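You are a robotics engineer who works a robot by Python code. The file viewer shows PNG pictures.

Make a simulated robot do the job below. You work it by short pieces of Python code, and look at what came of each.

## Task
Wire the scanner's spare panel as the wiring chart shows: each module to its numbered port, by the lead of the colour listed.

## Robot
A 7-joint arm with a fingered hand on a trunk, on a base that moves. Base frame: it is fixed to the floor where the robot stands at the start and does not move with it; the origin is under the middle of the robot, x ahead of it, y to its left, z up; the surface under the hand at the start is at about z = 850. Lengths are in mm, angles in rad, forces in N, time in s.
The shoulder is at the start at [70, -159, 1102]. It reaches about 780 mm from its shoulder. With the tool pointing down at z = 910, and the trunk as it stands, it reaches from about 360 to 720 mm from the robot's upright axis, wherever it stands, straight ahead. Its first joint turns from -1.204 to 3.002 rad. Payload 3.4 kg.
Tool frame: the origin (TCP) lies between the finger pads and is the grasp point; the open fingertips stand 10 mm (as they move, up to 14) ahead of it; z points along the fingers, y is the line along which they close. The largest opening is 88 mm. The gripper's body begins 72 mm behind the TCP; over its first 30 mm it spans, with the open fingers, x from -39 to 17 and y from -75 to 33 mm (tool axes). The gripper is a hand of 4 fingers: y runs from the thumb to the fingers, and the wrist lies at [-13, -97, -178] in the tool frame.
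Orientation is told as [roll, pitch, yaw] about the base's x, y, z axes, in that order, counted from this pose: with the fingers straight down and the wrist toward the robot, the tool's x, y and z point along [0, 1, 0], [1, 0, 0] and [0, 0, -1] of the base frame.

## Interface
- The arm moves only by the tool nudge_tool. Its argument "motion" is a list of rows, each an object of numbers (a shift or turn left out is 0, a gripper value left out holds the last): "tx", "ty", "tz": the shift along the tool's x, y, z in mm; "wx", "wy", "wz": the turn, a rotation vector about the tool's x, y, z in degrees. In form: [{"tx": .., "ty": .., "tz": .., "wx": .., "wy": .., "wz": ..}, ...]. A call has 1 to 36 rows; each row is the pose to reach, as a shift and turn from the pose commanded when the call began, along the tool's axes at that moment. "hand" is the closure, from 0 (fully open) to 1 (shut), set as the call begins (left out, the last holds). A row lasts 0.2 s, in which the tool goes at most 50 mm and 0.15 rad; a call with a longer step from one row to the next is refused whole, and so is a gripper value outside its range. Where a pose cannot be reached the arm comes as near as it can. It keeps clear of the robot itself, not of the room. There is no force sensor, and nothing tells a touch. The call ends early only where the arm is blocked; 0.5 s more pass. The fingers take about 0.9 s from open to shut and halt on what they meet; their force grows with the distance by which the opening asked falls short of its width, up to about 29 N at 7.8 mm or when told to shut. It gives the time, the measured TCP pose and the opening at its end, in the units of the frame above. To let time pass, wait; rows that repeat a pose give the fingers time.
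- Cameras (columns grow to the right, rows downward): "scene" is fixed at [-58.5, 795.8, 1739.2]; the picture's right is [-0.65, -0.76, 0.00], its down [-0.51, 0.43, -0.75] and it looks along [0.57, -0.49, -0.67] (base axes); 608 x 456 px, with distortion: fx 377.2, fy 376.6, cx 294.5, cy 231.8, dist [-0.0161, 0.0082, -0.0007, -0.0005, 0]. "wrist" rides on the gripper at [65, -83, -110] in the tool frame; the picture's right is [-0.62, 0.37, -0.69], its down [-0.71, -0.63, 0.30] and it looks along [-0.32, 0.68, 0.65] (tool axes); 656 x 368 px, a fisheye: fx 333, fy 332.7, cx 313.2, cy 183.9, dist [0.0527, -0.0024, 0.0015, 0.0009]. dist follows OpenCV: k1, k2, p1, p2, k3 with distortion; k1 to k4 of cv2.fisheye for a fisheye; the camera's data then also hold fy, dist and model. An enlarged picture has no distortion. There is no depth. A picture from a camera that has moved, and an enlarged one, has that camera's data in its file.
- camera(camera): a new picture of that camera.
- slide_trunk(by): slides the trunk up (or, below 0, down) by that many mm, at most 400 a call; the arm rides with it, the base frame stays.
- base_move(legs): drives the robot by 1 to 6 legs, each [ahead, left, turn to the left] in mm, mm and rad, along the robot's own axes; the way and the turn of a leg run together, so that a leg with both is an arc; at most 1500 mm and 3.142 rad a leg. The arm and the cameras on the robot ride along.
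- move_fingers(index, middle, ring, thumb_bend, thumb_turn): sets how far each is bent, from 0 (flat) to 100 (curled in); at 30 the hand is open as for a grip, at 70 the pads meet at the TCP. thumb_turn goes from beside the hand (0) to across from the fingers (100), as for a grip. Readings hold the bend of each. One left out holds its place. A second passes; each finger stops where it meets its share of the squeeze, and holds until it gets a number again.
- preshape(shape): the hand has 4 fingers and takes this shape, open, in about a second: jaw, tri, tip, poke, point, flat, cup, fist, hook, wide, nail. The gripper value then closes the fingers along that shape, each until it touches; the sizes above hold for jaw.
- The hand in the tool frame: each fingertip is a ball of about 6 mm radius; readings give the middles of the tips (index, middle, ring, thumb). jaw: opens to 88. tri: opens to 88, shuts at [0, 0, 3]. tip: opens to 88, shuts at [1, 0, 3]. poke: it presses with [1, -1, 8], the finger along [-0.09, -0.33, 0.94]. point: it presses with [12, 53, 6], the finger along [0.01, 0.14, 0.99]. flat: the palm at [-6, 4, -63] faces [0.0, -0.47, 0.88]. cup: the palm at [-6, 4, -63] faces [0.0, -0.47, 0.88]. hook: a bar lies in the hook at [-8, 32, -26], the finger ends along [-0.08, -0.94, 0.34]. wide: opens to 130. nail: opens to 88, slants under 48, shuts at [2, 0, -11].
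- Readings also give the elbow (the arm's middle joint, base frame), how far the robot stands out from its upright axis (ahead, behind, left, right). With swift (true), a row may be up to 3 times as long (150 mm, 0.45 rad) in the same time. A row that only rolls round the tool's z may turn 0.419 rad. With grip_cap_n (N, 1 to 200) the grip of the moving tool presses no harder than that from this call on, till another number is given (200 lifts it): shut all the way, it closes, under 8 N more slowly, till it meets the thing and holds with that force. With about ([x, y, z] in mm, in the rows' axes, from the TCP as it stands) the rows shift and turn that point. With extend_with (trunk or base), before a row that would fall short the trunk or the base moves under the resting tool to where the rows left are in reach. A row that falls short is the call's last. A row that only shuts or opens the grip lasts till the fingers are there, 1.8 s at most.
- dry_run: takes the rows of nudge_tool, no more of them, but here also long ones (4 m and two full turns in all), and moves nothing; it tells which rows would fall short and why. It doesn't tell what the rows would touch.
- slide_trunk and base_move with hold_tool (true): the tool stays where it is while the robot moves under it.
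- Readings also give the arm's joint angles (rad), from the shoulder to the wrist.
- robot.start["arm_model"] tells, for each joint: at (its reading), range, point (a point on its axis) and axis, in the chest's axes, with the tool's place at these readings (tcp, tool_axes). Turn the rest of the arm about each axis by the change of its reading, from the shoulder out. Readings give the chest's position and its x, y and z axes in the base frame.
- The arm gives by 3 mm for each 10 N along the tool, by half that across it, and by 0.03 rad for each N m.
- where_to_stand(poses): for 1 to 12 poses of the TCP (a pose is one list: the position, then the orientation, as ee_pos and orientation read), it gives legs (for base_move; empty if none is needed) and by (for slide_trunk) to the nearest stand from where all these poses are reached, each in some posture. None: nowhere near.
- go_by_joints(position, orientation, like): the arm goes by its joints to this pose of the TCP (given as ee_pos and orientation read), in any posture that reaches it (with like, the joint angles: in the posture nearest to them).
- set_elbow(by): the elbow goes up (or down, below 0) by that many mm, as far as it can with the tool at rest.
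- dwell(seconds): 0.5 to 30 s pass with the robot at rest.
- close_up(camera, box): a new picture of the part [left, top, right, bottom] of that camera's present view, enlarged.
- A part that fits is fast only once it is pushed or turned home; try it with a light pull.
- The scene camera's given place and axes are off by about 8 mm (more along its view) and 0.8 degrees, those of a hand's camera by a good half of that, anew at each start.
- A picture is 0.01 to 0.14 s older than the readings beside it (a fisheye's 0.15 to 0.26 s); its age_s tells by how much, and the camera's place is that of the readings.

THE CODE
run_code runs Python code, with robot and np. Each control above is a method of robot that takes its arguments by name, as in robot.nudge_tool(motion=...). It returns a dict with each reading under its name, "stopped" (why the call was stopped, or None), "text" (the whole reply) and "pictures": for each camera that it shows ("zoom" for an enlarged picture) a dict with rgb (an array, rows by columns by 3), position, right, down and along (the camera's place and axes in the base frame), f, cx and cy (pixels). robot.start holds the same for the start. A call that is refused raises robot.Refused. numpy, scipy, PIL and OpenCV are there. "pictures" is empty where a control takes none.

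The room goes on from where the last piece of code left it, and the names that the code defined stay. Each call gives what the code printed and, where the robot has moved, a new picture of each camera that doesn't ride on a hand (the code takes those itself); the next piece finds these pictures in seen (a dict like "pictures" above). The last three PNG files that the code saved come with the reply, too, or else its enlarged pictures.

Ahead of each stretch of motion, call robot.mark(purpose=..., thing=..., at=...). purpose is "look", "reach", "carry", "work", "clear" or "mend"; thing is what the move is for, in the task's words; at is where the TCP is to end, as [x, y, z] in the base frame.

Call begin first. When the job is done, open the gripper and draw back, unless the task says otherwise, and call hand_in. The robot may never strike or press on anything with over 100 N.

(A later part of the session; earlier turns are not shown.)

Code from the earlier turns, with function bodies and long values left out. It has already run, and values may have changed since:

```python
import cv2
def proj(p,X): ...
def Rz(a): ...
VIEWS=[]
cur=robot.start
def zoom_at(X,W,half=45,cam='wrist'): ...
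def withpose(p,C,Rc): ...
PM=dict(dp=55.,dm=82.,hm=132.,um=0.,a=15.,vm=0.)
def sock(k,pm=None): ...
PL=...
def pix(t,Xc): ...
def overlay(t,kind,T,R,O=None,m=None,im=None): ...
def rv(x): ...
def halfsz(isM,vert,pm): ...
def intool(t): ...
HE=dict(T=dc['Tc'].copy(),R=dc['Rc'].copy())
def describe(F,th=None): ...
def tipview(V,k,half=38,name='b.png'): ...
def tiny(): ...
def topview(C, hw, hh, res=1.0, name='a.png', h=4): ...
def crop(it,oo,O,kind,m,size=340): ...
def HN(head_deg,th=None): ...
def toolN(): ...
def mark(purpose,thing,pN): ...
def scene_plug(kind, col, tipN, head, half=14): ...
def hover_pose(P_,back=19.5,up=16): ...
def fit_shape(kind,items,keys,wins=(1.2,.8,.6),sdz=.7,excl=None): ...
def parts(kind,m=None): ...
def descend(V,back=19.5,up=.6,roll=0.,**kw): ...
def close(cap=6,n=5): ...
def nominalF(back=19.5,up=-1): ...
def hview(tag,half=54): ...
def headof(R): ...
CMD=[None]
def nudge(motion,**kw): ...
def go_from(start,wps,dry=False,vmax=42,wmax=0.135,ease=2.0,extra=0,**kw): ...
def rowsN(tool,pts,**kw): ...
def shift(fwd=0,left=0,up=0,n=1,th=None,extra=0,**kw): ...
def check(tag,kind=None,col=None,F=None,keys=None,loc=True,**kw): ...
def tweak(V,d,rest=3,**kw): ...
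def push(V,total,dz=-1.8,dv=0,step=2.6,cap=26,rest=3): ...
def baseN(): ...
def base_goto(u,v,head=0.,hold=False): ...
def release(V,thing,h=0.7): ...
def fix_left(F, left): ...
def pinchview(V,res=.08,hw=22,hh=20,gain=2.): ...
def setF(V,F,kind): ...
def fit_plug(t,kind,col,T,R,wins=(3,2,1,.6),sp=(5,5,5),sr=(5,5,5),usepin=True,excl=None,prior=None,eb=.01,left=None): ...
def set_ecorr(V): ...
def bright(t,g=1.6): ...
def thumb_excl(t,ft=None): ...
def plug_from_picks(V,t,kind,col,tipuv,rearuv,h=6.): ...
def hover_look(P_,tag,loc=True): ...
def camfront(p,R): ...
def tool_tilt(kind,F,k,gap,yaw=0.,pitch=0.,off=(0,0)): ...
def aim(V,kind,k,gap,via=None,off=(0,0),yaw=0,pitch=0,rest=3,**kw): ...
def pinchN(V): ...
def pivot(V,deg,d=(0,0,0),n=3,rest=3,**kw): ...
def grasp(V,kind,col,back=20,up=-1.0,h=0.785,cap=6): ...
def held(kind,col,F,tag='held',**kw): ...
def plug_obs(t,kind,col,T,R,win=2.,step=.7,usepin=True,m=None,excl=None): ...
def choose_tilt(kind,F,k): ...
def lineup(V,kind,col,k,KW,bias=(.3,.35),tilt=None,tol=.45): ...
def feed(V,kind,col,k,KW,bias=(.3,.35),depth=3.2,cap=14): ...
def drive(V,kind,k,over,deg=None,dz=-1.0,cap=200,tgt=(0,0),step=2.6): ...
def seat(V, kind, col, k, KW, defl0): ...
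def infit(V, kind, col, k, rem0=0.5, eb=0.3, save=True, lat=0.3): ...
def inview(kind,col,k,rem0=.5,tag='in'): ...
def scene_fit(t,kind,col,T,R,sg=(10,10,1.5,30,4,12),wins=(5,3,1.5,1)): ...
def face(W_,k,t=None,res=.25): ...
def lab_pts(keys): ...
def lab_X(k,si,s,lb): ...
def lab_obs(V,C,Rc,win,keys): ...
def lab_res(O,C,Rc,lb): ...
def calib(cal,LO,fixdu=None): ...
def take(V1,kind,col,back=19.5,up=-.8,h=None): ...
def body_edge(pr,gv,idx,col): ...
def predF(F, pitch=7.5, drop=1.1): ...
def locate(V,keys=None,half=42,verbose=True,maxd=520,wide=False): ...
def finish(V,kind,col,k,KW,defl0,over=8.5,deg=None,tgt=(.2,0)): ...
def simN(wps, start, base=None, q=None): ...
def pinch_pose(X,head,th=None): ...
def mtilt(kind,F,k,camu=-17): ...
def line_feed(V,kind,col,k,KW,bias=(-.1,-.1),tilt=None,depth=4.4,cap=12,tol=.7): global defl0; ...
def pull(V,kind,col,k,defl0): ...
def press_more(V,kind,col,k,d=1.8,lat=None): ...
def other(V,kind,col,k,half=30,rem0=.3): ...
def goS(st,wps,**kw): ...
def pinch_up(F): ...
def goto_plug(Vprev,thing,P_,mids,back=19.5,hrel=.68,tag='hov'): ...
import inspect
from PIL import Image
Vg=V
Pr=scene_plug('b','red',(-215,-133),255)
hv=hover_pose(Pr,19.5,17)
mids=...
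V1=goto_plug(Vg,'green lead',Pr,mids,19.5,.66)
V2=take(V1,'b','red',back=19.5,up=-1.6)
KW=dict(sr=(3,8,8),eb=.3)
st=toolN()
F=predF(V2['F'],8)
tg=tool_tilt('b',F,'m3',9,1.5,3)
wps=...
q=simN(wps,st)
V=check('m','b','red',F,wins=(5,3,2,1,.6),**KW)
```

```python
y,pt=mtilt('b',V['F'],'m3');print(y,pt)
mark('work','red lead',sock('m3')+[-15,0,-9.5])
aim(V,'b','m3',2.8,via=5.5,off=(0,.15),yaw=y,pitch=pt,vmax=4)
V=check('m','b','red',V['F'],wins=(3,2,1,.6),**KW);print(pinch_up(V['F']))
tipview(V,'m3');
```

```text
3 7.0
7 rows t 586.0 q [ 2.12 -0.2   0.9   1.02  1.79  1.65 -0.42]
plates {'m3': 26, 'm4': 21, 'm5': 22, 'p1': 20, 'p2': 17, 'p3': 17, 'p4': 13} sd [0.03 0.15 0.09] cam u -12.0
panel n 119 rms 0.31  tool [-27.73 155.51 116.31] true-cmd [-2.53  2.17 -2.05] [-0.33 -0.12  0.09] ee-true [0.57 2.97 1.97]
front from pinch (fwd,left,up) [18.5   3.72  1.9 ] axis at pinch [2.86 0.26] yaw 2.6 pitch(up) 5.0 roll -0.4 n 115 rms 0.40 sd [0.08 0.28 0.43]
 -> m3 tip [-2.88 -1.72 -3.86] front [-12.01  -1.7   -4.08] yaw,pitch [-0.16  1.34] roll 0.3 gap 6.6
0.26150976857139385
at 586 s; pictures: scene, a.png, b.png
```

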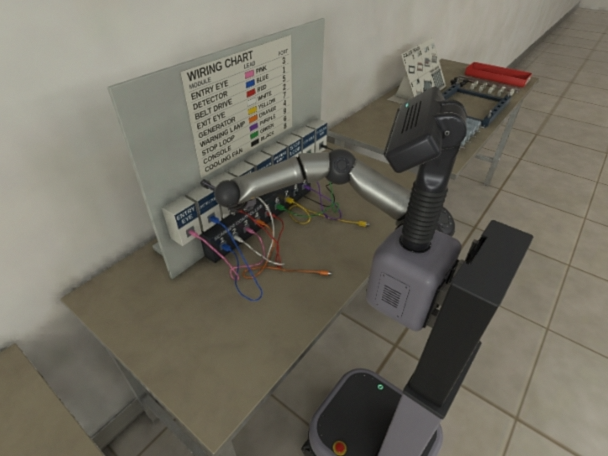

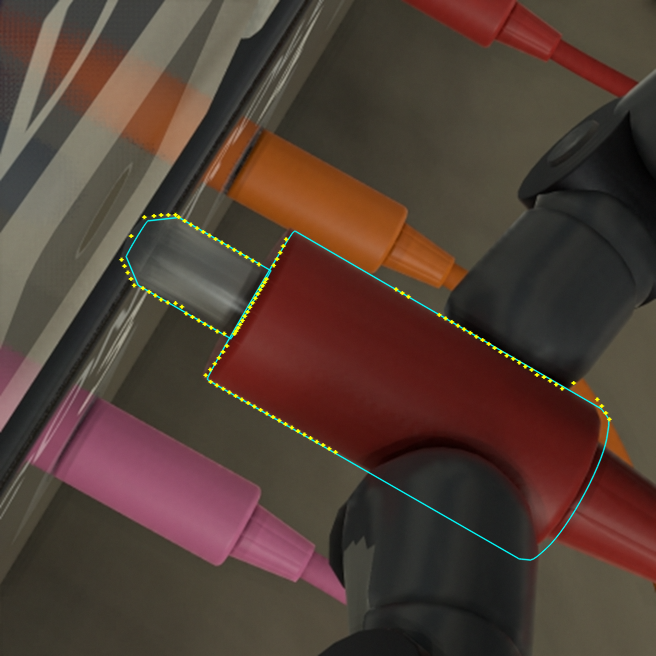

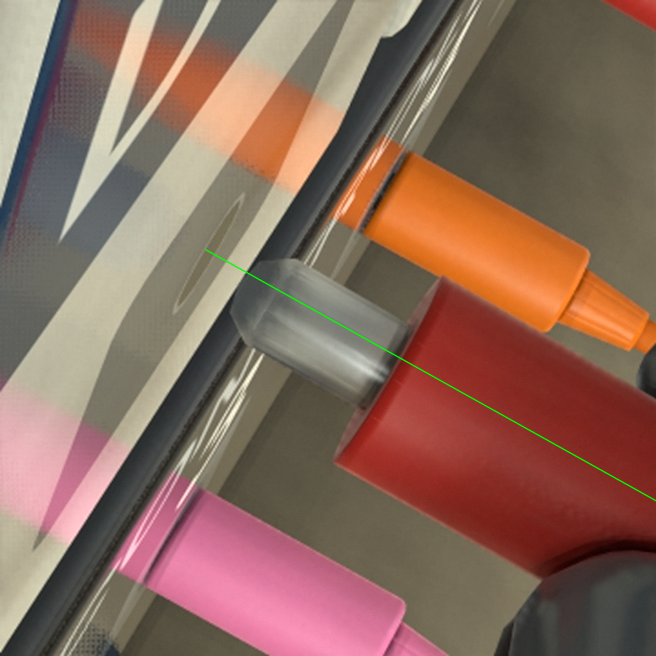

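```python
print(V.keys())
tiny()
```

```text
dict_keys(['tag', 'W', 'tiles', 'rd', 'h', 'z', 'O', 'C', 'Rc', 'cov', 'n', 'rms', 'tool', 'ok', 'extra', 'F', 'front', 'dir', 'tip'])
at 586 s; pictures: a.png
```

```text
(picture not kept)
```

```python
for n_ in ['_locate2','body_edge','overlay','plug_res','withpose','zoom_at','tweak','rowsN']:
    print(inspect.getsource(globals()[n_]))
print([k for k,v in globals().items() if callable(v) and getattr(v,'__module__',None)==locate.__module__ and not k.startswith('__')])
tiny()
```

```text
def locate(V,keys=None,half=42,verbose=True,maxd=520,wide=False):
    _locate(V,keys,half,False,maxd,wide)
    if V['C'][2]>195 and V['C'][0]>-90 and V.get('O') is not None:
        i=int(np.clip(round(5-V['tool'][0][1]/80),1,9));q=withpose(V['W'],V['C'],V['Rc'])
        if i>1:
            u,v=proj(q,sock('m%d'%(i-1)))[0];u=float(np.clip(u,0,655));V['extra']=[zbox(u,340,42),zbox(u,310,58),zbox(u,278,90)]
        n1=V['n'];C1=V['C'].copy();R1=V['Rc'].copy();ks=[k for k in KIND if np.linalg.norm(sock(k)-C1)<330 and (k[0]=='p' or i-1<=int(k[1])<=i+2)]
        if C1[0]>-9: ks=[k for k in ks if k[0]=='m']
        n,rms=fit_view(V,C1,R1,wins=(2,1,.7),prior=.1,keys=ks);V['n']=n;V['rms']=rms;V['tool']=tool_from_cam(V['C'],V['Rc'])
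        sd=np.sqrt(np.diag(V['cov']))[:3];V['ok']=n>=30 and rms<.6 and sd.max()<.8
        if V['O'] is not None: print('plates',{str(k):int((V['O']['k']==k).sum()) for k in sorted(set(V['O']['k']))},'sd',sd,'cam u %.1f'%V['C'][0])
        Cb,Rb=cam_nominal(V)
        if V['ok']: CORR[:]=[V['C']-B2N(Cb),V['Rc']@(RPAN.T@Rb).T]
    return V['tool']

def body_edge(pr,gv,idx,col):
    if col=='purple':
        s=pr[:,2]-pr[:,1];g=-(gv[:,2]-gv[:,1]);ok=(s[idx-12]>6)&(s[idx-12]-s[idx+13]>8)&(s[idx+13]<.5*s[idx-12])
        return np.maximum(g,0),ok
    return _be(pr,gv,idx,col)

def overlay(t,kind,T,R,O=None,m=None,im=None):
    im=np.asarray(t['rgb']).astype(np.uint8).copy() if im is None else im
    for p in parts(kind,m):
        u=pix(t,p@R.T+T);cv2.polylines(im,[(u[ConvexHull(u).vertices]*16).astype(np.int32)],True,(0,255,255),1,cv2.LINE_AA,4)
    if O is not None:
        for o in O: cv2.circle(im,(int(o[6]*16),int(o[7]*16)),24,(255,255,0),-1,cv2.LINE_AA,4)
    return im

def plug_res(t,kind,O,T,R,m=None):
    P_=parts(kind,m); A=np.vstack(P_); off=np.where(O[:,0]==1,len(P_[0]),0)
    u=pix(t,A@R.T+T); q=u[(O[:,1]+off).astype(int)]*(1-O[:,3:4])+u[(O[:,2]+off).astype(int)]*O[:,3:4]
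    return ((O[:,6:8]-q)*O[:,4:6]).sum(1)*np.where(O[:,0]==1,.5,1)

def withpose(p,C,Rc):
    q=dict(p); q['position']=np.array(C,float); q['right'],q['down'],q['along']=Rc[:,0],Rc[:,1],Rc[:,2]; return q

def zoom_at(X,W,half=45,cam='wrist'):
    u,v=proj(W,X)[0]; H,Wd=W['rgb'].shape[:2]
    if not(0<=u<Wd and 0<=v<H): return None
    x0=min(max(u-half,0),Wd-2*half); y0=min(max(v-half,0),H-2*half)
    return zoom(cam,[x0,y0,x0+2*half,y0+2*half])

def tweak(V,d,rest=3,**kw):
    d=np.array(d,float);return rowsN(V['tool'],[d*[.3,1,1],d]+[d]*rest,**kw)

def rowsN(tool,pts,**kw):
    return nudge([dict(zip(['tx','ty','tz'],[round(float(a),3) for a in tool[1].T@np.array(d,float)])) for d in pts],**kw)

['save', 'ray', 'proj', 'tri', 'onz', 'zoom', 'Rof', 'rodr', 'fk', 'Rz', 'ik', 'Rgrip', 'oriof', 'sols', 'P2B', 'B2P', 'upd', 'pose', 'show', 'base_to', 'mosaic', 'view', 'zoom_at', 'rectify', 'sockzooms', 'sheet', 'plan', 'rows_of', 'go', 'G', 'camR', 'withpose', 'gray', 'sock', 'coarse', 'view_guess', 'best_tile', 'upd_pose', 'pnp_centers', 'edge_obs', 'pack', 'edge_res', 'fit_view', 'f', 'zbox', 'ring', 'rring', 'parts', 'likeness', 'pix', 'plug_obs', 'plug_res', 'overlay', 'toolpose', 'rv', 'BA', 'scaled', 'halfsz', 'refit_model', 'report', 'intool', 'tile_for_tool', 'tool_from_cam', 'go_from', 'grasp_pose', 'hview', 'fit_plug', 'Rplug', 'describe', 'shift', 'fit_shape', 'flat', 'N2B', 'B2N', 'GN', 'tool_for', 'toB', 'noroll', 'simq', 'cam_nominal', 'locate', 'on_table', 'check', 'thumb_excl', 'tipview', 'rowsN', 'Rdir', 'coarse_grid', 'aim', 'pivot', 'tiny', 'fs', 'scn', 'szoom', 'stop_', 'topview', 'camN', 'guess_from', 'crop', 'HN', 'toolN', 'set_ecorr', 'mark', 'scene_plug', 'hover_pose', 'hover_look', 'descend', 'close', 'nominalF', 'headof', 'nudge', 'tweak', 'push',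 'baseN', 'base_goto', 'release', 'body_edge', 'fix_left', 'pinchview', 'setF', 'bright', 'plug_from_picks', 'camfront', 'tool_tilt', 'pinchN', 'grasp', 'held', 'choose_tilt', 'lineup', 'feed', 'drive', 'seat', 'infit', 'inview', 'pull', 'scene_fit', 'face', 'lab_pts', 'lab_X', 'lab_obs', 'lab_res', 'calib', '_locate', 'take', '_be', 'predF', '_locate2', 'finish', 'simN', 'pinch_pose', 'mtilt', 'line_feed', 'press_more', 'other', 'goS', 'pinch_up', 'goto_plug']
at 586 s; pictures: a.png
```

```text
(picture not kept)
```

```python
_be2=body_edge
def body_edge(pr,gv,idx,col):
    if col=='red':
        s=pr[:,0]-2.0*pr[:,1];g=-(gv[:,0]-2.0*gv[:,1])
        ins=pr[idx-12];out=pr[idx+13]
        ok=(ins[:,1]<.42*ins[:,0])&(out[:,1]>.42*out[:,0])
        return np.maximum(g,0),ok
    return _be2(pr,gv,idx,col)
ims=[]
for Vx in VIEWS[-2:]:
    for F0 in (VIEWS[-2]['F'],VIEWS[-1]['F']):
        Fx=fit_plug(Vx['h'],'b','red',F0['T'],F0['R'],excl=thumb_excl(Vx['h']),wins=(3,2,1,.6),sr=(3,8,8),eb=.3);describe(Fx)
    ims.append(Fx['im']);Vx['F2']=Fx
Image.fromarray(np.hstack(ims)).save('a.png')
print(V['O'].keys() if hasattr(V['O'],'keys') else V['O'].dtype)
```

```text
front from pinch (fwd,left,up) [18.78  1.97 -0.6 ] axis at pinch [ 1.13 -2.34] yaw 2.6 pitch(up) 5.3 roll -0.4 n 118 rms 0.34 sd [0.06 0.24 0.37]
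front from pinch (fwd,left,up) [18.79  1.94 -0.65] axis at pinch [ 1.11 -2.37] yaw 2.5 pitch(up) 5.2 roll -0.4 n 118 rms 0.36 sd [0.03 0.24 0.37]
front from pinch (fwd,left,up) [18.76  1.92 -0.87] axis at pinch [ 1.02 -2.6 ] yaw 2.7 pitch(up) 5.3 roll -0.4 n 117 rms 0.60 sd [0.07 0.24 0.37]
front from pinch (fwd,left,up) [18.78  2.52  0.07] axis at pinch [ 1.15 -2.38] yaw 4.2 pitch(up) 7.4 roll -0.6 n 114 rms 0.49 sd [0.04 0.28 0.43]
dict_keys(['isM', 'i', 'n', 'e', 'd', 'w', 'k'])
at 586 s; pictures: a.png
```

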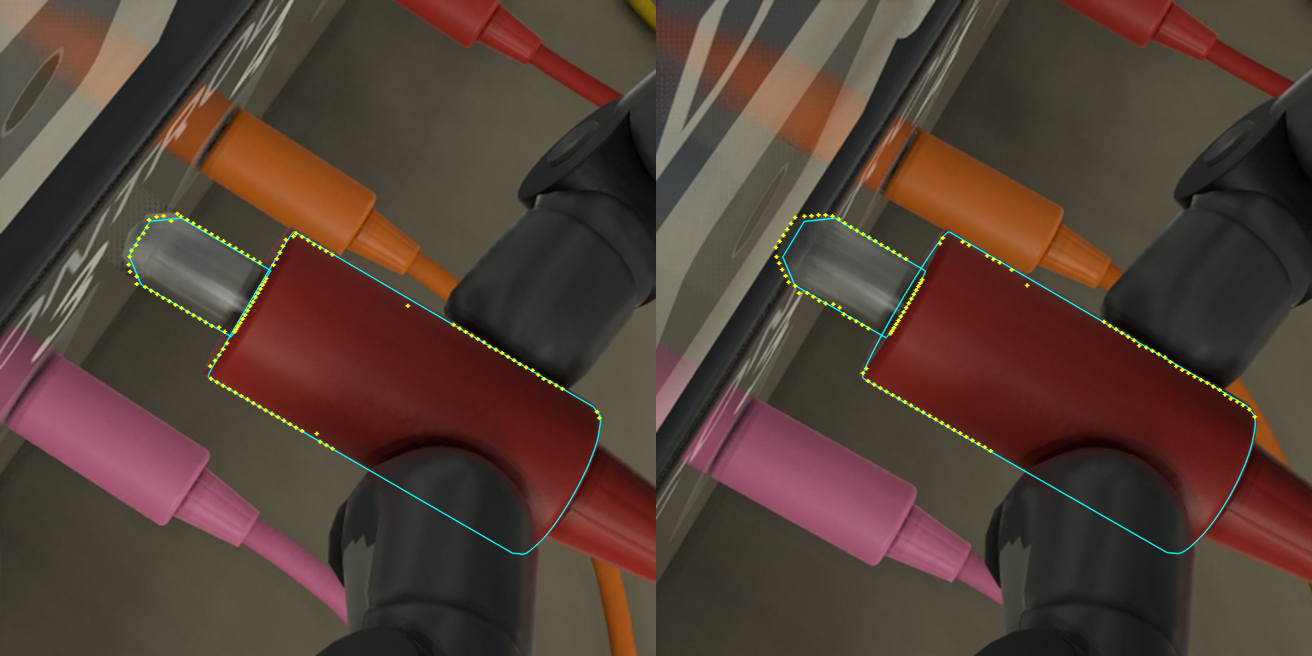

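```python
Wt=intool(V['W'])
Fr=V['F2']
z1=zoom_at(Fr['T']+Fr['R'][:,0]*3,Wt,22)
q=withpose(V['W'],V['C'],V['Rc']);z2=zoom_at(sock('m3'),q,30)
a=bright(z1,2.0);b=bright(z2,1.5)
zz=withpose(z2,V['C'],V['Rc'])
hs=[halfsz(True,False,PM),halfsz(True,True,PM)];print(hs,PM)
cs=np.array([sock('m3')+[0,s1*hs[0],s2*hs[1]] for s1,s2 in((-1,-1),(-1,1),(1,1),(1,-1))])
b=np.ascontiguousarray(b);cv2.polylines(b,[(proj(zz,cs)*16).astype(np.int32)],True,(0,255,0),1,cv2.LINE_AA,4)
th=np.linspace(0,6.28,40);cv2.polylines(b,[(proj(zz,sock('m3')+np.c_[0*th,3.3*np.cos(th),3.3*np.sin(th)])*16).astype(np.int32)],True,(255,0,0),1,cv2.LINE_AA,4)
Image.fromarray(np.hstack([a,b])).save('a.png')
```

```text
[array(14.54), array(13.92)] {'dp': np.float64(54.0), 'dm': np.float64(79.98570964516665), 'hm': np.float64(132.17920703074734), 'um': 0.005519944685560096, 'a': np.float64(14.540328218657933), 'vm': 0.07187542202932627, 'ap': np.float64(13.611130735195607), 'eb': 0.14199028530091964, 'ah': np.float64(13.923948788973599), 'aph': np.float64(12.805181109542607)}
at 586 s; pictures: a.png
```

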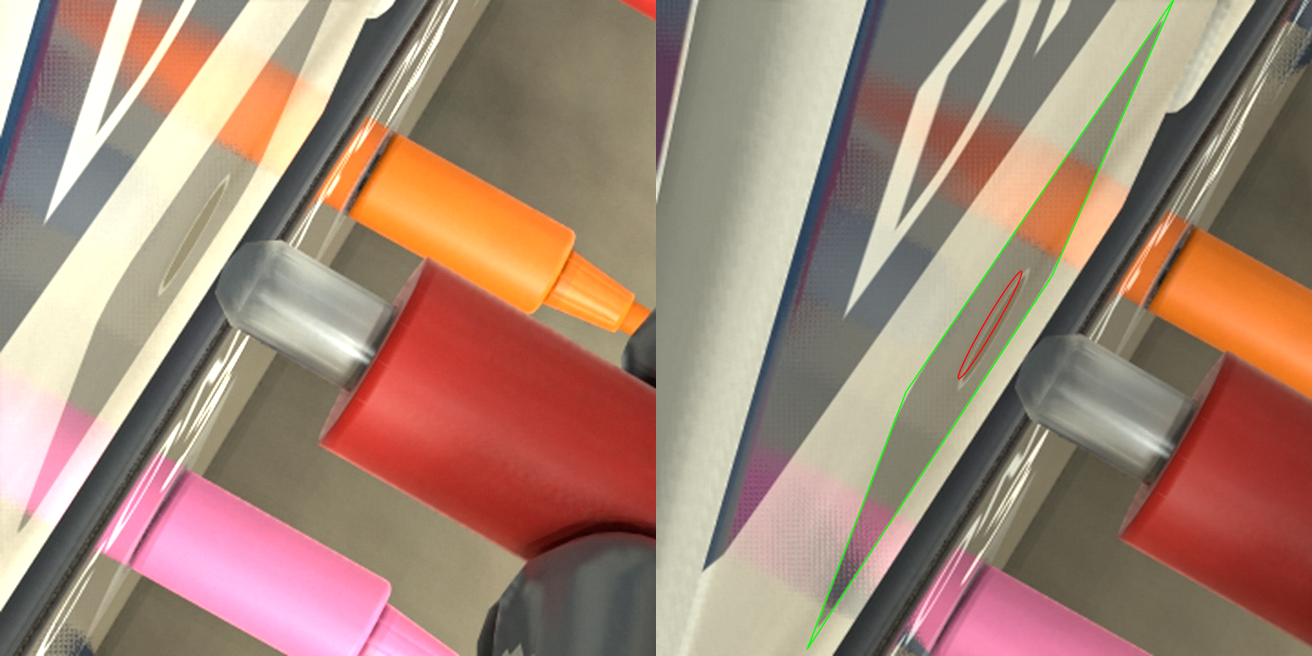

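```python
def body_edge(pr,gv,idx,col):
    if col=='red':
        o=pr[-6]
        if o[0]>1.45*o[1] and o[1]>1.5*o[2] and o[1]>45:   # orange behind
            g=gv[:,0]+gv[:,1];ok=(pr[idx+13,1]>pr[idx-12,1]+15)
            return np.maximum(g,0),ok
    return _be2(pr,gv,idx,col)
ims=[];F0=VIEWS[-2]['F']
for Vx in VIEWS[-2:]:
    for lf in (None,(1.9,.3)):
        Fx=fit_plug(Vx['h'],'b','red',F0['T'],F0['R'],excl=thumb_excl(Vx['h']),wins=(.6,.5,.4),sr=(3,8,8),eb=.3,left=lf);describe(Fx)
        p,R=Vx['tool'];print('   tip',p+R@(Fx['T']+Fx['R'][:,0]*PL['b']['l'])-sock('m3'),'eb',Fx['eb'])
    ims.append(Fx['im']);Vx['F2']=Fx
t=intool(z1) if False else z1
Fx=V['F2'];Tc,Rc_=HE['R'].T@(Fx['T']-HE['T']),HE['R'].T@Fx['R']
a=np.ascontiguousarray(bright(z1,2.0));a=overlay(z1,'b',Tc,Rc_,im=a)
for x_,r_ in((0,5.95),(0,2.72)):
    u=pix(z1,np.c_[0*th+x_,r_*np.cos(th),r_*np.sin(th)]@Rc_.T+Tc);cv2.polylines(a,[(u*16).astype(np.int32)],True,(0,255,0),1,cv2.LINE_AA,4)
Image.fromarray(np.hstack([ims[1],a])).save('a.png')
```

```text
front from pinch (fwd,left,up) [18.79  3.97  2.5 ] axis at pinch [ 1.89 -1.07] yaw 6.3 pitch(up) 10.7 roll -0.9 n 115 rms 0.26 sd [0.06 0.22 0.33]
   tip [-12.15   5.99   0.6 ] eb -0.1684854191658591
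front from pinch (fwd,left,up) [18.79  3.98  2.5 ] axis at pinch [ 1.89 -1.07] yaw 6.3 pitch(up) 10.7 roll -0.9 n 115 rms 0.25 sd [0.06 0.2  0.3 ]
   tip [-12.15   5.99   0.6 ] eb -0.17178742770371
front from pinch (fwd,left,up) [18.75  4.26  2.7 ] axis at pinch [ 2.   -0.94] yaw 6.9 pitch(up) 10.9 roll -1.0 n 119 rms 0.38 sd [0.08 0.24 0.36]
   tip [-2.65 -0.55 -2.13] eb -0.3917415117415974
front from pinch (fwd,left,up) [18.76  4.22  2.63] axis at pinch [ 1.94 -1.02] yaw 6.9 pitch(up) 10.9 roll -1.0 n 122 rms 0.33 sd [0.07 0.21 0.32]
   tip [-2.65 -0.6  -2.2 ] eb -0.33243467655987646
at 586 s; pictures: a.png
```

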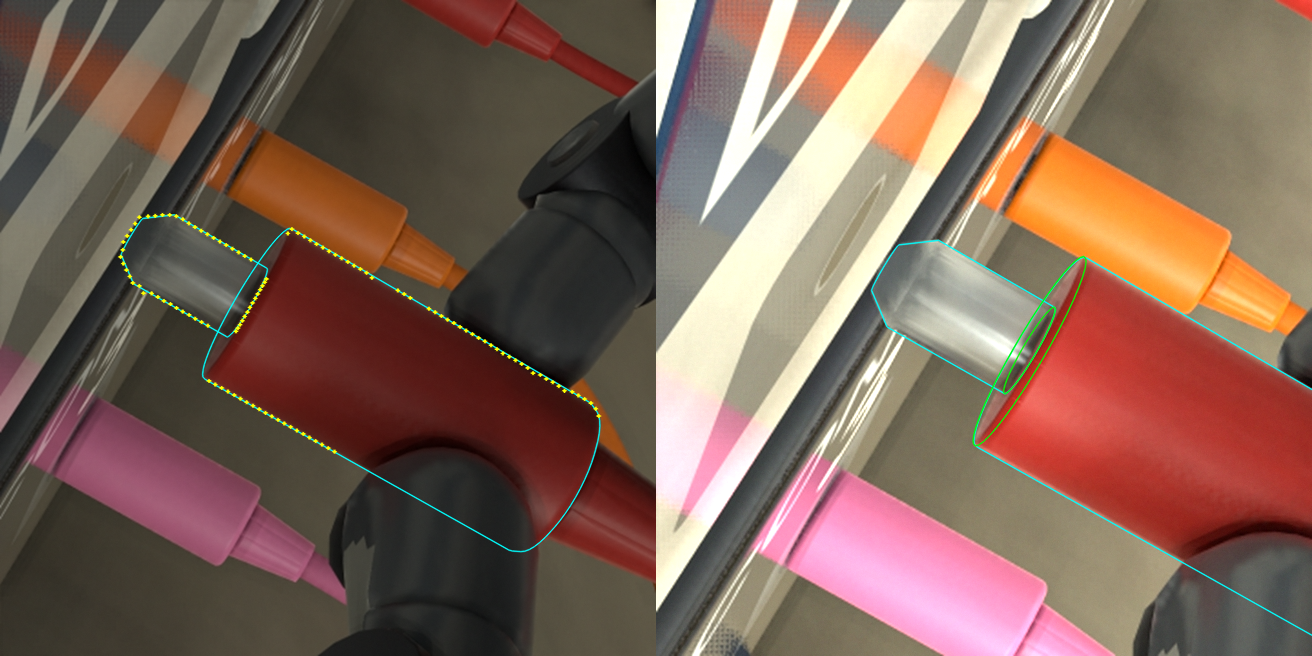

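```python
def setfit(V,Fx,kind,k):
    p,R=V['tool'];V['F']=Fx;V['front']=p+R@Fx['T'];V['dir']=R@Fx['R'][:,0];V['tip']=V['front']+V['dir']*PL[kind]['l'];print('tip',V['tip']-sock(k))
setfit(V,V['F2'],'b','m3')
e=V['tip']-sock('m3')
tweak(V,[0.3,-e[1]+.1,-e[2]+.2])
KW=dict(sr=(3,4,4),eb=.3,wins=(.6,.5,.4),left=(1.9,.3))
V=check('m','b','red',V['F'],**KW);tipview(V,'m3');
```

```text
tip [-2.65 -0.6  -2.2 ]
plates {'m3': 24, 'm4': 20, 'm5': 20, 'p1': 18, 'p2': 17, 'p3': 19, 'p4': 7} sd [0.03 0.16 0.1 ] cam u -11.1
panel n 123 rms 0.16  tool [-26.83 156.   119.88] true-cmd [-1.93  1.99 -0.88] [ 0.06 -0.1   0.16] ee-true [0.42 1.62 0.9 ]
front from pinch (fwd,left,up) [18.68  4.18  2.71] axis at pinch [ 2. -1.] yaw 6.6 pitch(up) 11.2 roll -1.0 n 126 rms 0.36 sd [0.06 0.19 0.3 ]
 -> m3 tip [-1.81 -0.24  1.51] front [-10.85  -0.83   0.31] yaw,pitch [3.7  7.48] roll 0.4 gap 6.6
at 588 s; pictures: scene, a.png, b.png
```

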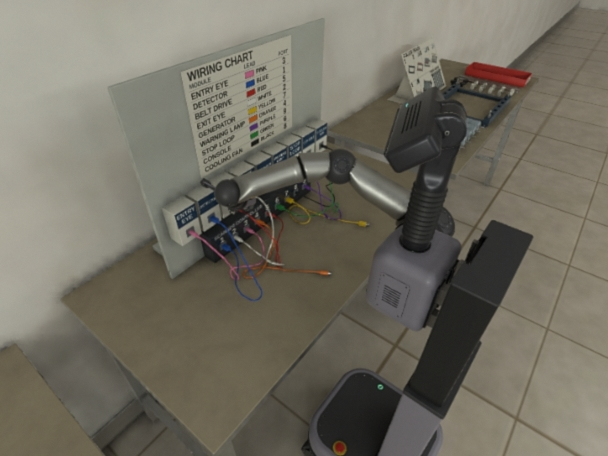

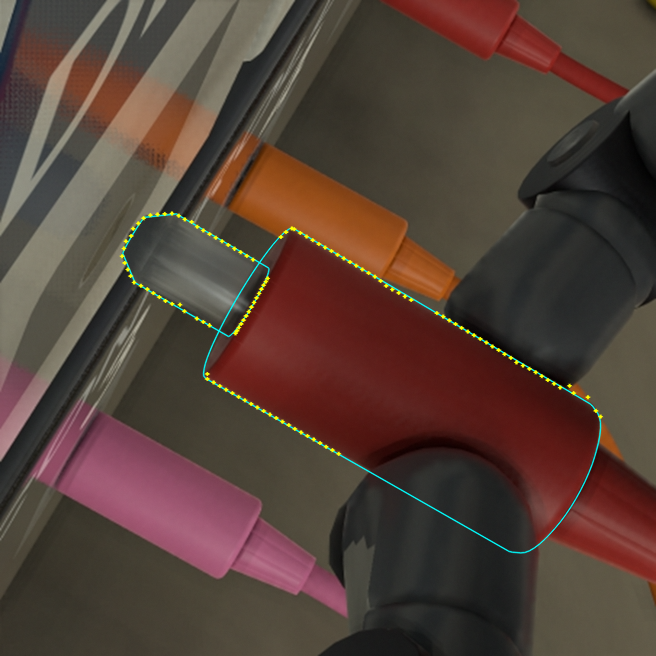

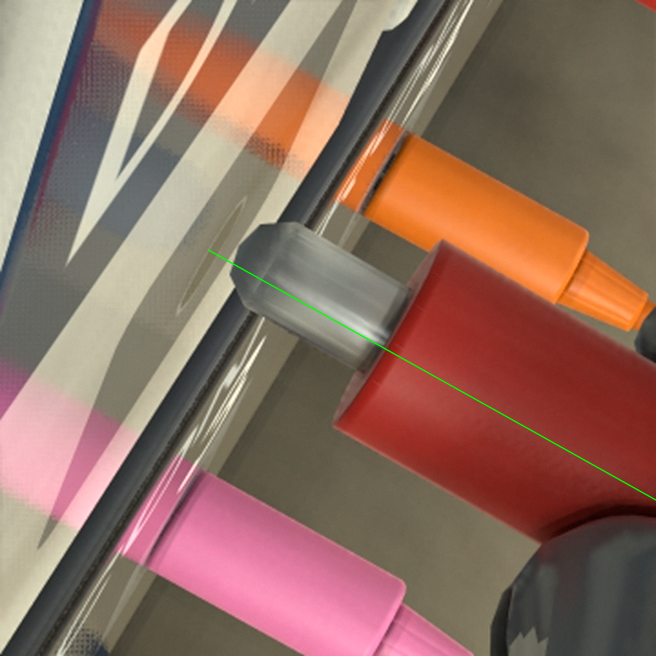

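```python
defl0=V['tool'][0]-CMD[0][0]
e=V['tip']-sock('m3');c=np.array([0,-e[1]+.05,-e[2]+.3]);g=-e[0];tot=g+4.0
pts=[c*.9+[.2,0,0],c+[g*.55,0,0],c+[g+.5,0,0],c+[(g+.5+tot)/2,0,0],c+[tot,0,0]]
rowsN(V['tool'],pts+[pts[-1]]*3,grip_cap_n=11)
KW2=dict(KW);KW2['wins']=(1.2,.8,.5)
V=check('in','b','red',V['F'],usepin=PL['b']['l']-5,**KW2);print('pinch',pinchN(V)-sock('m3'),V['tool'][0]-CMD[0][0]-defl0)
tipview(V,'m3');
```

```text
plates {'m3': 24, 'm4': 20, 'm5': 13} sd [0.12 0.3  1.18] cam u -7.3
panel n 54 rms 0.09 POOR tool [-22.8  156.57 118.95] true-cmd [-3.7   2.29 -0.6 ] [-0.05 -0.17  0.18] ee-true [1.31 2.37 0.63]
front from pinch (fwd,left,up) [17.69  3.39  1.55] axis at pinch [ 2.23 -0.16] yaw 3.7 pitch(up) 5.5 roll -0.6 n 112 rms 0.51 sd [0.07 0.22 0.34]
 -> m3 tip [ 1.2  -0.79 -1.42] front [-7.93 -0.95 -1.71] yaw,pitch [1.   1.84] roll 0.5 gap 5.7
pinch [-25.86  -1.26  -2.29] [-1.78  0.3   0.29]
at 590 s; pictures: scene, a.png, b.png
```

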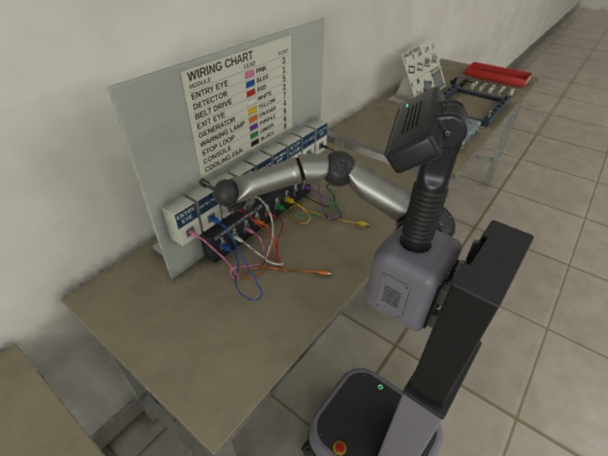

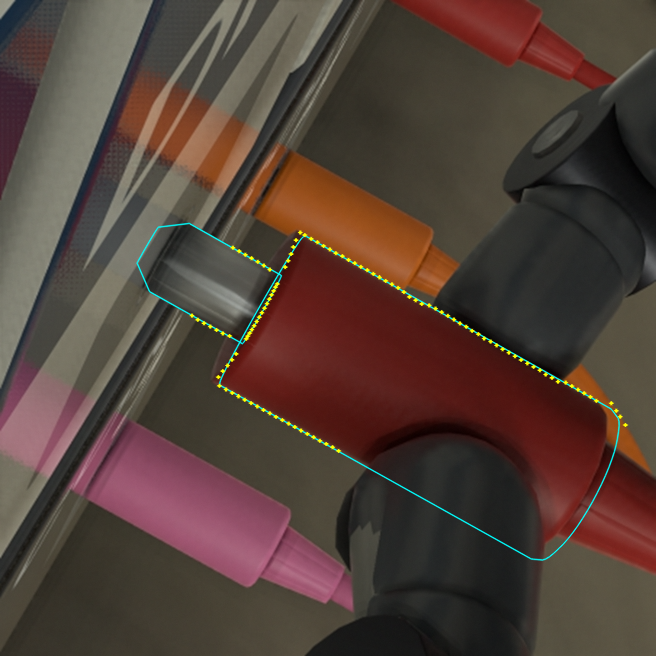

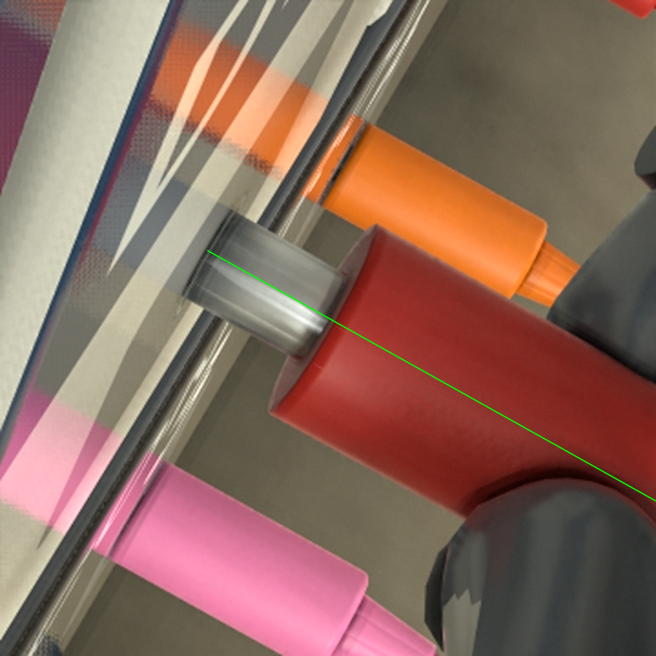

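```python
print(cur['fingertips'],VIEWS[-2]['rd']['fingertips'])
p,R=V['tool'];ims=[]
z1=zoom_at(V['F']['T']+V['F']['R'][:,0]*1,intool(V['W']),24)
for yw,pt_,dp in((4,7.2,1.3),(5.5,9,1.3)):
    Rp=Rz(np.radians(yw))@rv([0,-np.radians(pt_),0]);T=sock('m3')+[dp,0,0]-Rp[:,0]*PL['b']['l']
    Fx=dict(T=R.T@(T-p),R=R.T@Rp);describe(dict(Fx,n=0,rms=0,sd=np.zeros(6)))
    Tc,Rc_=HE['R'].T@(Fx['T']-HE['T']),HE['R'].T@Fx['R']
    a=overlay(z1,'b',Tc,Rc_,im=np.ascontiguousarray(bright(z1,1.8)))
    u=pix(z1,np.c_[0*th,5.95*np.cos(th),5.95*np.sin(th)]@Rc_.T+Tc);cv2.polylines(a,[(u*16).astype(np.int32)],True,(0,255,0),1,cv2.LINE_AA,4);ims.append(a)
Image.fromarray(np.hstack(ims)).save('a.png')
```

```text
[[2.9, 6.6, -9.7], [-6.8, -2.4, -49.3], [-21.3, -3.3, -55.7], [1.9, -11.6, -11.9]] [[2.9, 8.2, -10.3], [-6.7, -2.9, -46.6], [-21.4, -4.8, -52.7], [1.9, -11.6, -11.9]]
front from pinch (fwd,left,up) [17.83  3.72  2.12] axis at pinch [ 1.57 -1.3 ] yaw 6.9 pitch(up) 10.8 roll -1.3 n 0 rms 0.00 sd [0. 0. 0.]
front from pinch (fwd,left,up) [17.92  3.49  1.84] axis at pinch [ 0.83 -2.19] yaw 8.4 pitch(up) 12.5 roll -1.4 n 0 rms 0.00 sd [0. 0. 0.]
at 590 s; pictures: a.png
```

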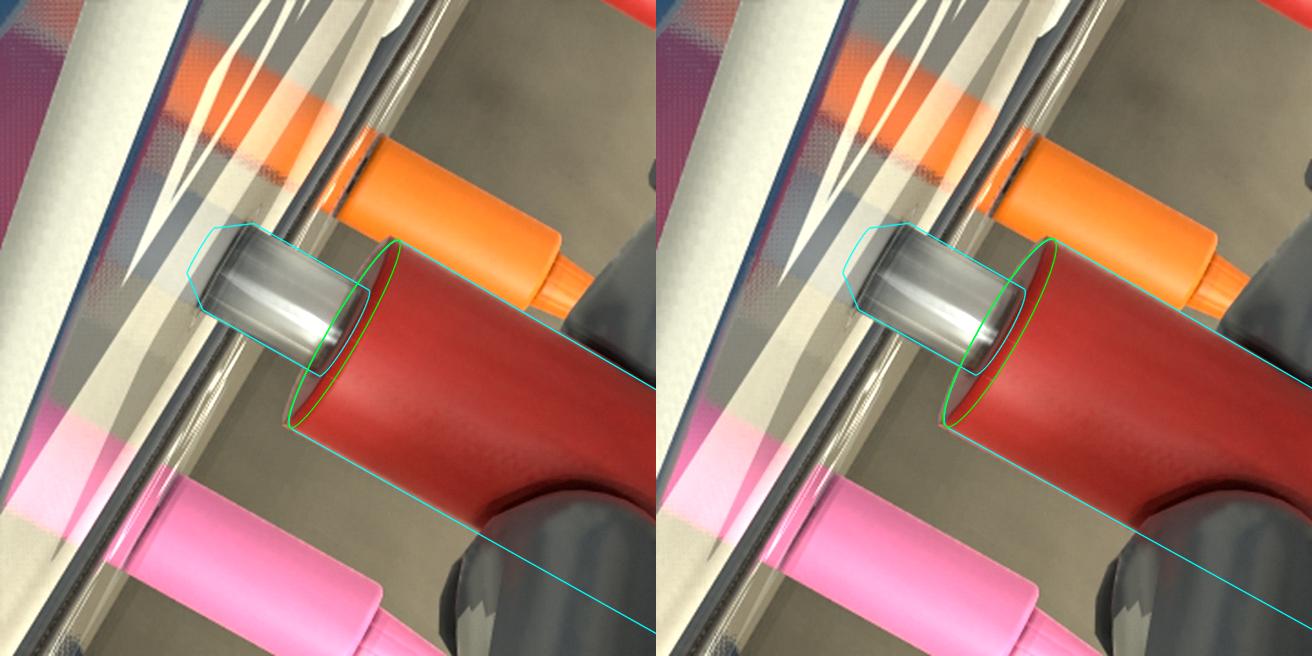

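```python
Rp=Rz(np.radians(4.2))@rv([0,-np.radians(7.4),0]);T=sock('m3')+[1.65,0,0]-Rp[:,0]*PL['b']['l']
Fx=dict(T=R.T@(T-p),R=R.T@Rp,n=100);setfit(V,Fx,'b','m3');print(pinchN(V)-sock('m3'))
Fg=drive(V,'b','m3',8.6,deg=6.5,tgt=(1.0,0))
V=inview('b','red','m3',1.0);print('defl',V['tool'][0]-CMD[0][0]-defl0,cur['finger_gap'],'camfront %.1f'%camfront(*V['tool']),pinchN(V)-sock('m3'))
tipview(V,'m3');
```

```text
tip [1.65 0.   0.  ]
[-25.75  -2.01  -3.57]
pivot 6.5 push 16.0
plates {'m3': 18, 'm4': 19, 'm5': 14, 'p1': 8, 'p2': 16, 'p3': 17} sd [0.03 0.25 0.25] cam u -10.0
panel n 91 rms 0.16  tool [-12.17 158.41 122.36] true-cmd [-10.15   1.23  -0.11] [-0.09  0.13 -0.08] ee-true [-0.71  1.37  1.02]
in in-socket fit: front [ 0.91 -0.02 -0.21] yaw,pitch [-0.18  0.19] n 67 rms 0.63 eb -0.37 fwd 17.3
defl [-8.22 -0.76  0.77] 2.2 camfront 2.6 [-16.37   0.04  -0.27]
at 592 s; pictures: scene, a.png, b.png
```

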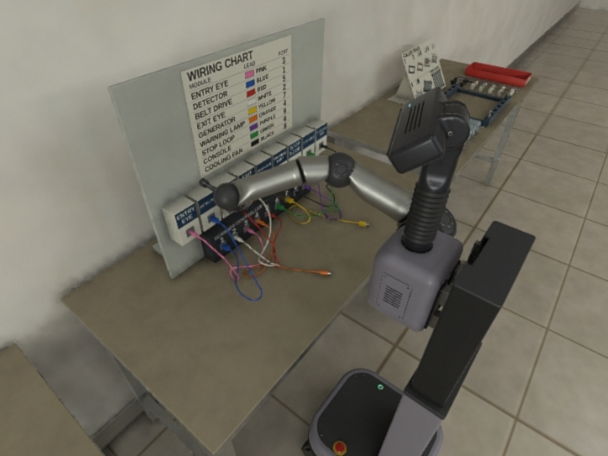

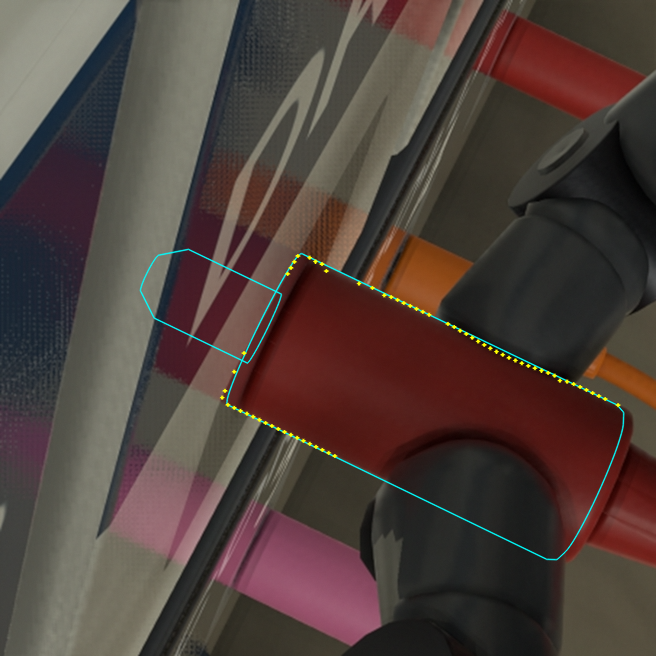

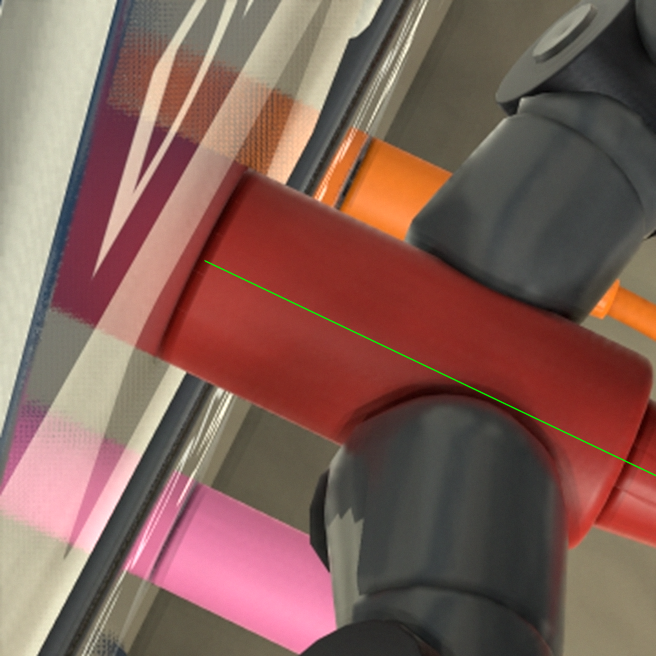

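```python
V=pull(V,'b','red','m3',defl0)
tipview(V,'m3',30);im=topview([-200,0],400,220,.75,'t.png')
```

```text
plates {'m3': 17, 'm4': 19, 'm5': 22, 'p1': 8, 'p2': 19, 'p3': 18, 'p4': 9} sd [0.03 0.17 0.18] cam u -12.7
panel n 111 rms 0.18  tool [-14.61 158.79 121.47] true-cmd [-0.36  2.38 -1.74] [-0.16  0.13  0.12] ee-true [0.35 2.37 0.61]
pull in-socket fit: front [-0.19  0.15 -0.32] yaw,pitch [-1.12  1.61] n 82 rms 0.34 eb -0.17 fwd 18.6
after pull: gap 0.19 defl [ 1.56  0.4  -0.86]
at 594 s; pictures: scene, a.png, b.png, t.png
```

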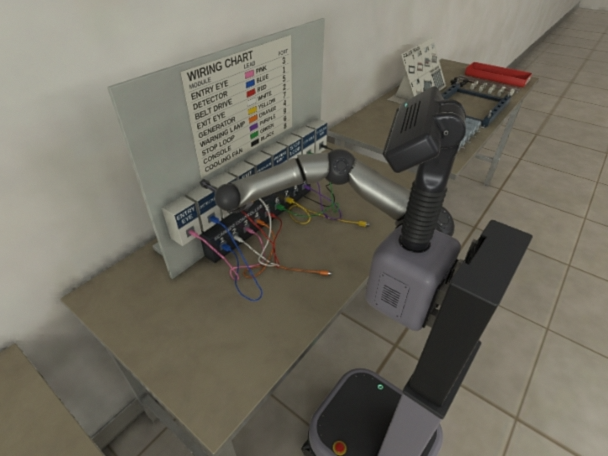

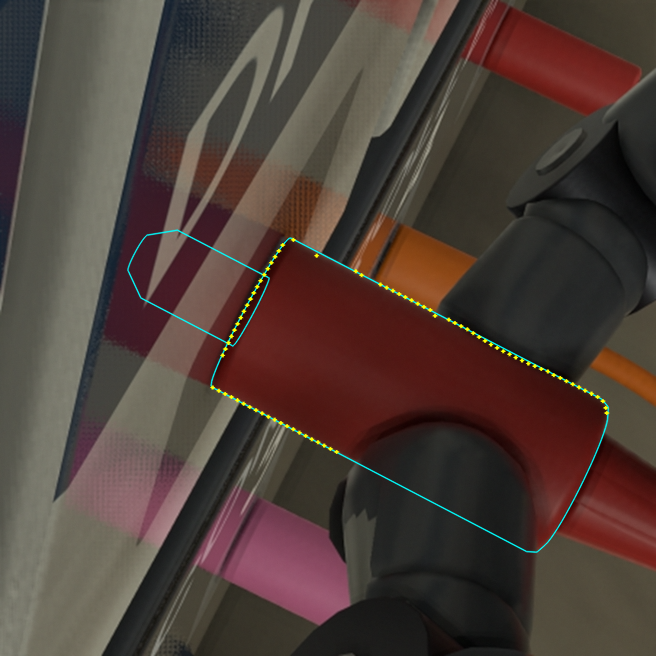

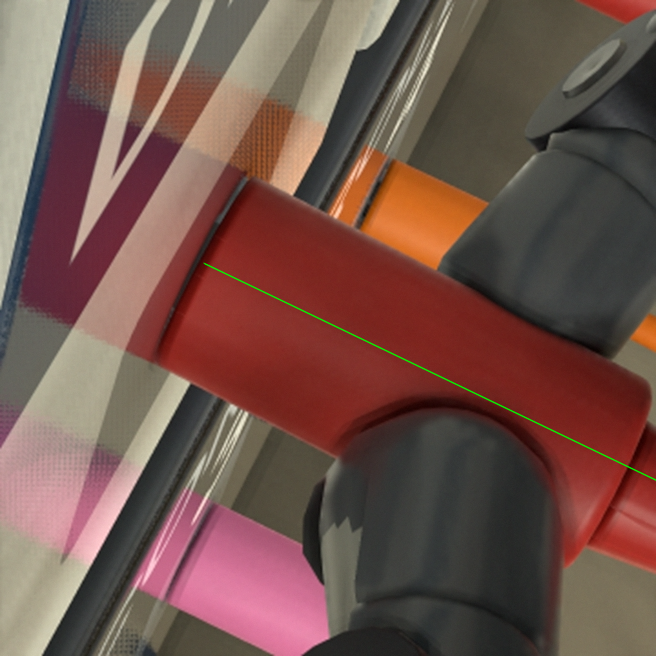

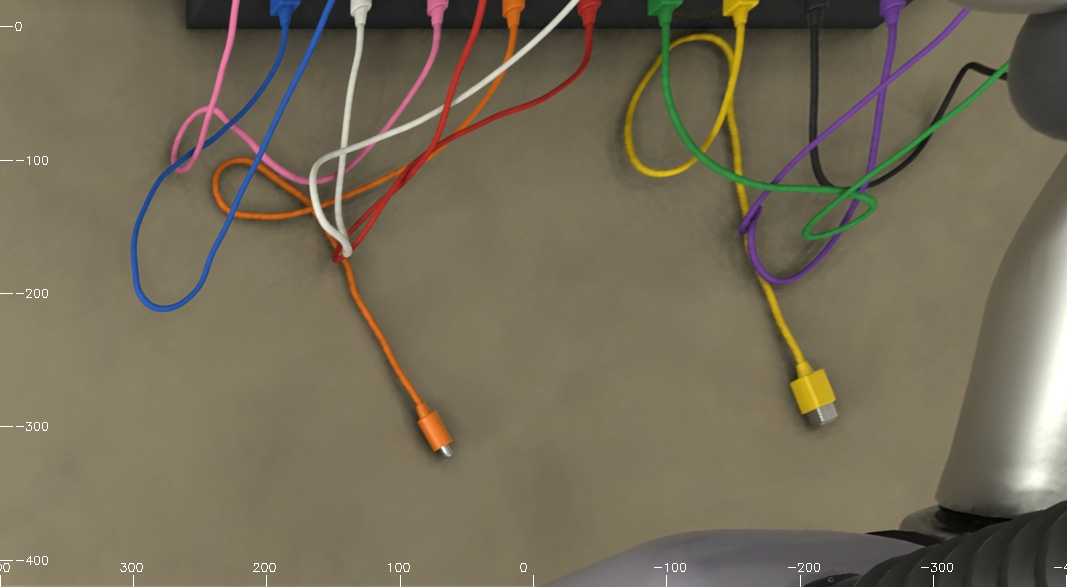

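```python
Vr=V
Po=scene_plug('b','orange',(-320,63),210)
st=Vr['tool'];hv=hover_pose(Po,19.5,17);print(hv[0],hv[0]+hv[1]@[-13,-97,-178])
mids=[(np.array([-85,155,152]),HN(0)),(np.array([-200,120,135]),HN(-45)),(np.array([-275,90,80]),HN(-110)),(hv[0]+[0,0,35],hv[1])]
wps=[(st[0]+[-10,0,20],st[1])]+mids+[hv]
q=simN(wps,st);print(q.min(0),q.max(0),q[-1])
tg=tool_tilt('b',predF(nominalF(19.5,-.5),8),'m6',9,1.5,3)
w2=[(hv[0]+[0,0,30],hv[1]),(np.array([-270,45,50]),HN(-115)),(np.array([-215,-15,105]),HN(-55)),(np.array([-135,-70,128]),HN(-4)),(tg[0]+[-20,0,2],tg[1]),tg]
q=simN(w2,hv,None,q=q[-1,:7]);print('  carry',q.min(0),q.max(0),q[-1])
V1=goto_plug(Vr,'red lead',Po,mids,19.5,.68)
Image.fromarray(np.asarray(V1['W']['rgb']).astype(np.uint8)).resize((1312,736),Image.LANCZOS).save('w.png')
```

```text
orange front [-315.49   69.66  -44.  ] head -150.4 n 56
[-301.77   77.44  -37.85] [-168.96   41.25  111.53]
[ 1.7  -0.18  0.93  1.07  1.7   1.28 -0.33  0.  ] [2.3  0.69 1.14 1.87 2.61 1.99 2.07 1.07] [1.7  0.69 1.12 1.84 2.41 1.28 2.06 0.  ]
  carry [ 1.7   0.37  0.73  1.64  1.48  1.3  -0.55  0.  ] [2.54 0.7  1.23 2.11 2.46 1.97 2.1  0.  ] [ 2.32  0.52  0.76  1.64  1.48  1.46 -0.55  0.  ]
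[ 1.7  -0.18  0.93  1.07  1.7   1.28 -0.33  0.  ] [2.3  0.69 1.14 1.87 2.61 1.99 2.07 1.07]
27 rows t 601.6 q [1.86 0.6  0.93 1.83 2.56 1.21 1.95]
front from pinch (fwd,left,up) [ 17.71  -0.04 -19.1 ] axis at pinch [  0.   -19.12] yaw -0.1 pitch(up) 0.1 roll -0.2 n 120 rms 0.16 sd [0.04 0.2  0.34]
plug by readings [-314.96   69.75  -42.69] expected [-315.49   69.66  -44.  ]
at 602 s; pictures: scene, a.png, w.png
```

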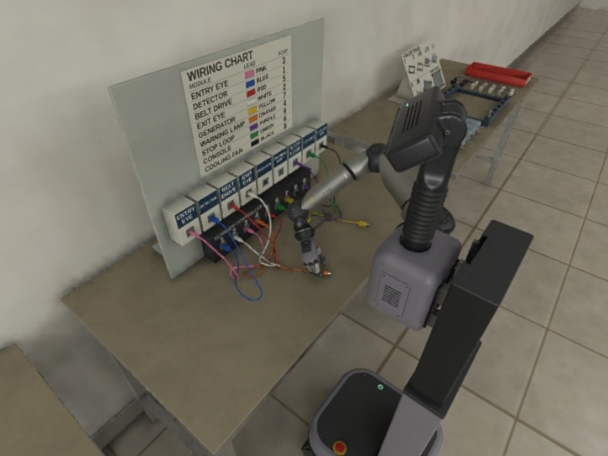

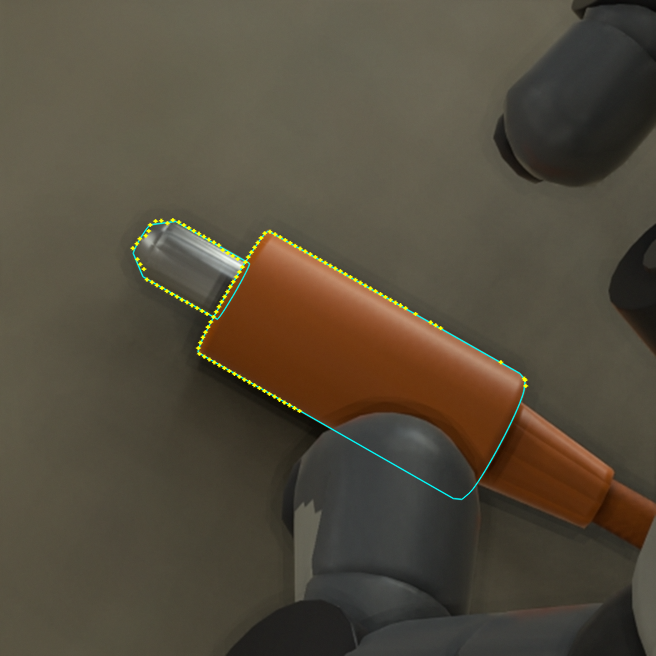

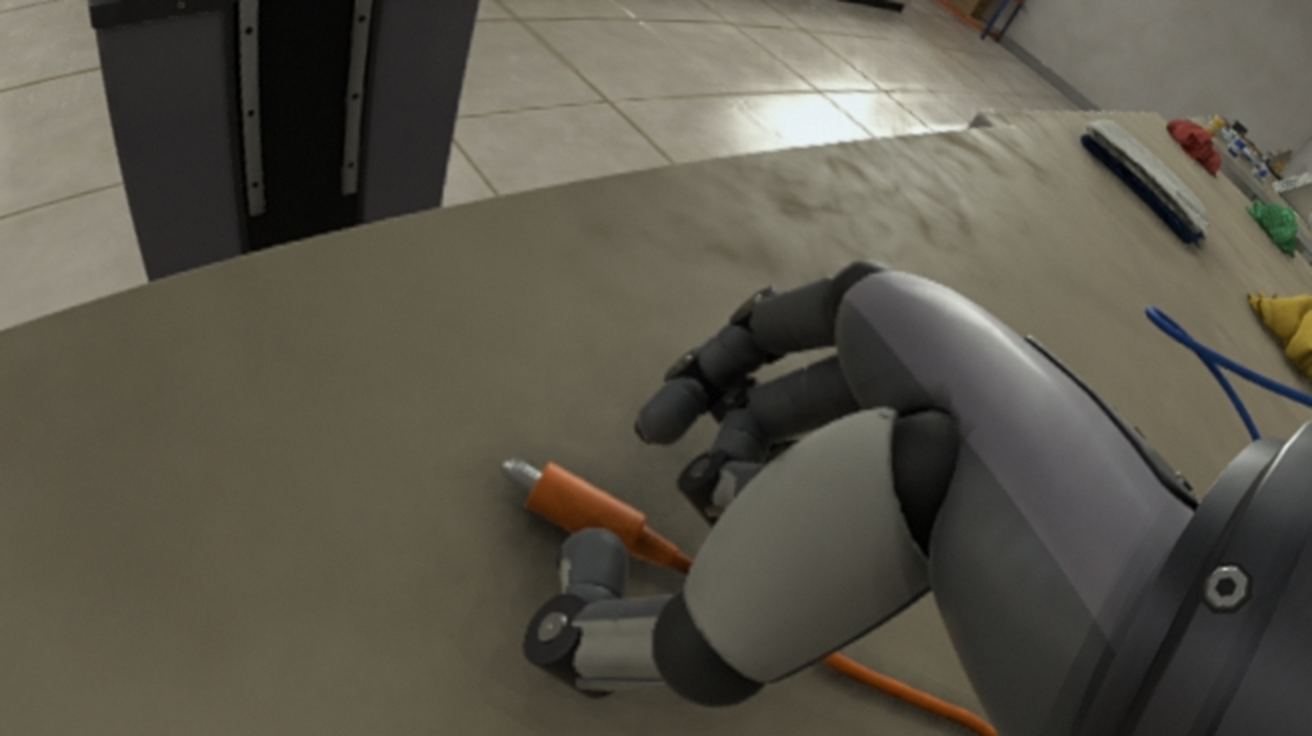

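```python
V2=take(V1,'b','orange',back=19.8,up=-1.5);print(pinch_up(V2['F']))
```

```text
6 rows t 602.8 q [1.81 0.58 0.92 1.8  2.55 1.18 1.93]
front from pinch (fwd,left,up) [20.55  2.03  0.69] axis at pinch [1.76 0.56] yaw 0.7 pitch(up) 0.4 roll -0.0 n 140 rms 0.22 sd [0.04 0.19 0.28]
gap 8.8 [2.9, 7.7, -11.6] [3.2, -12.3, -12.3] read-cmd [ 0.13 -0.78  3.65]
0.5560460624948912
at 605 s; pictures: scene, a.png
```

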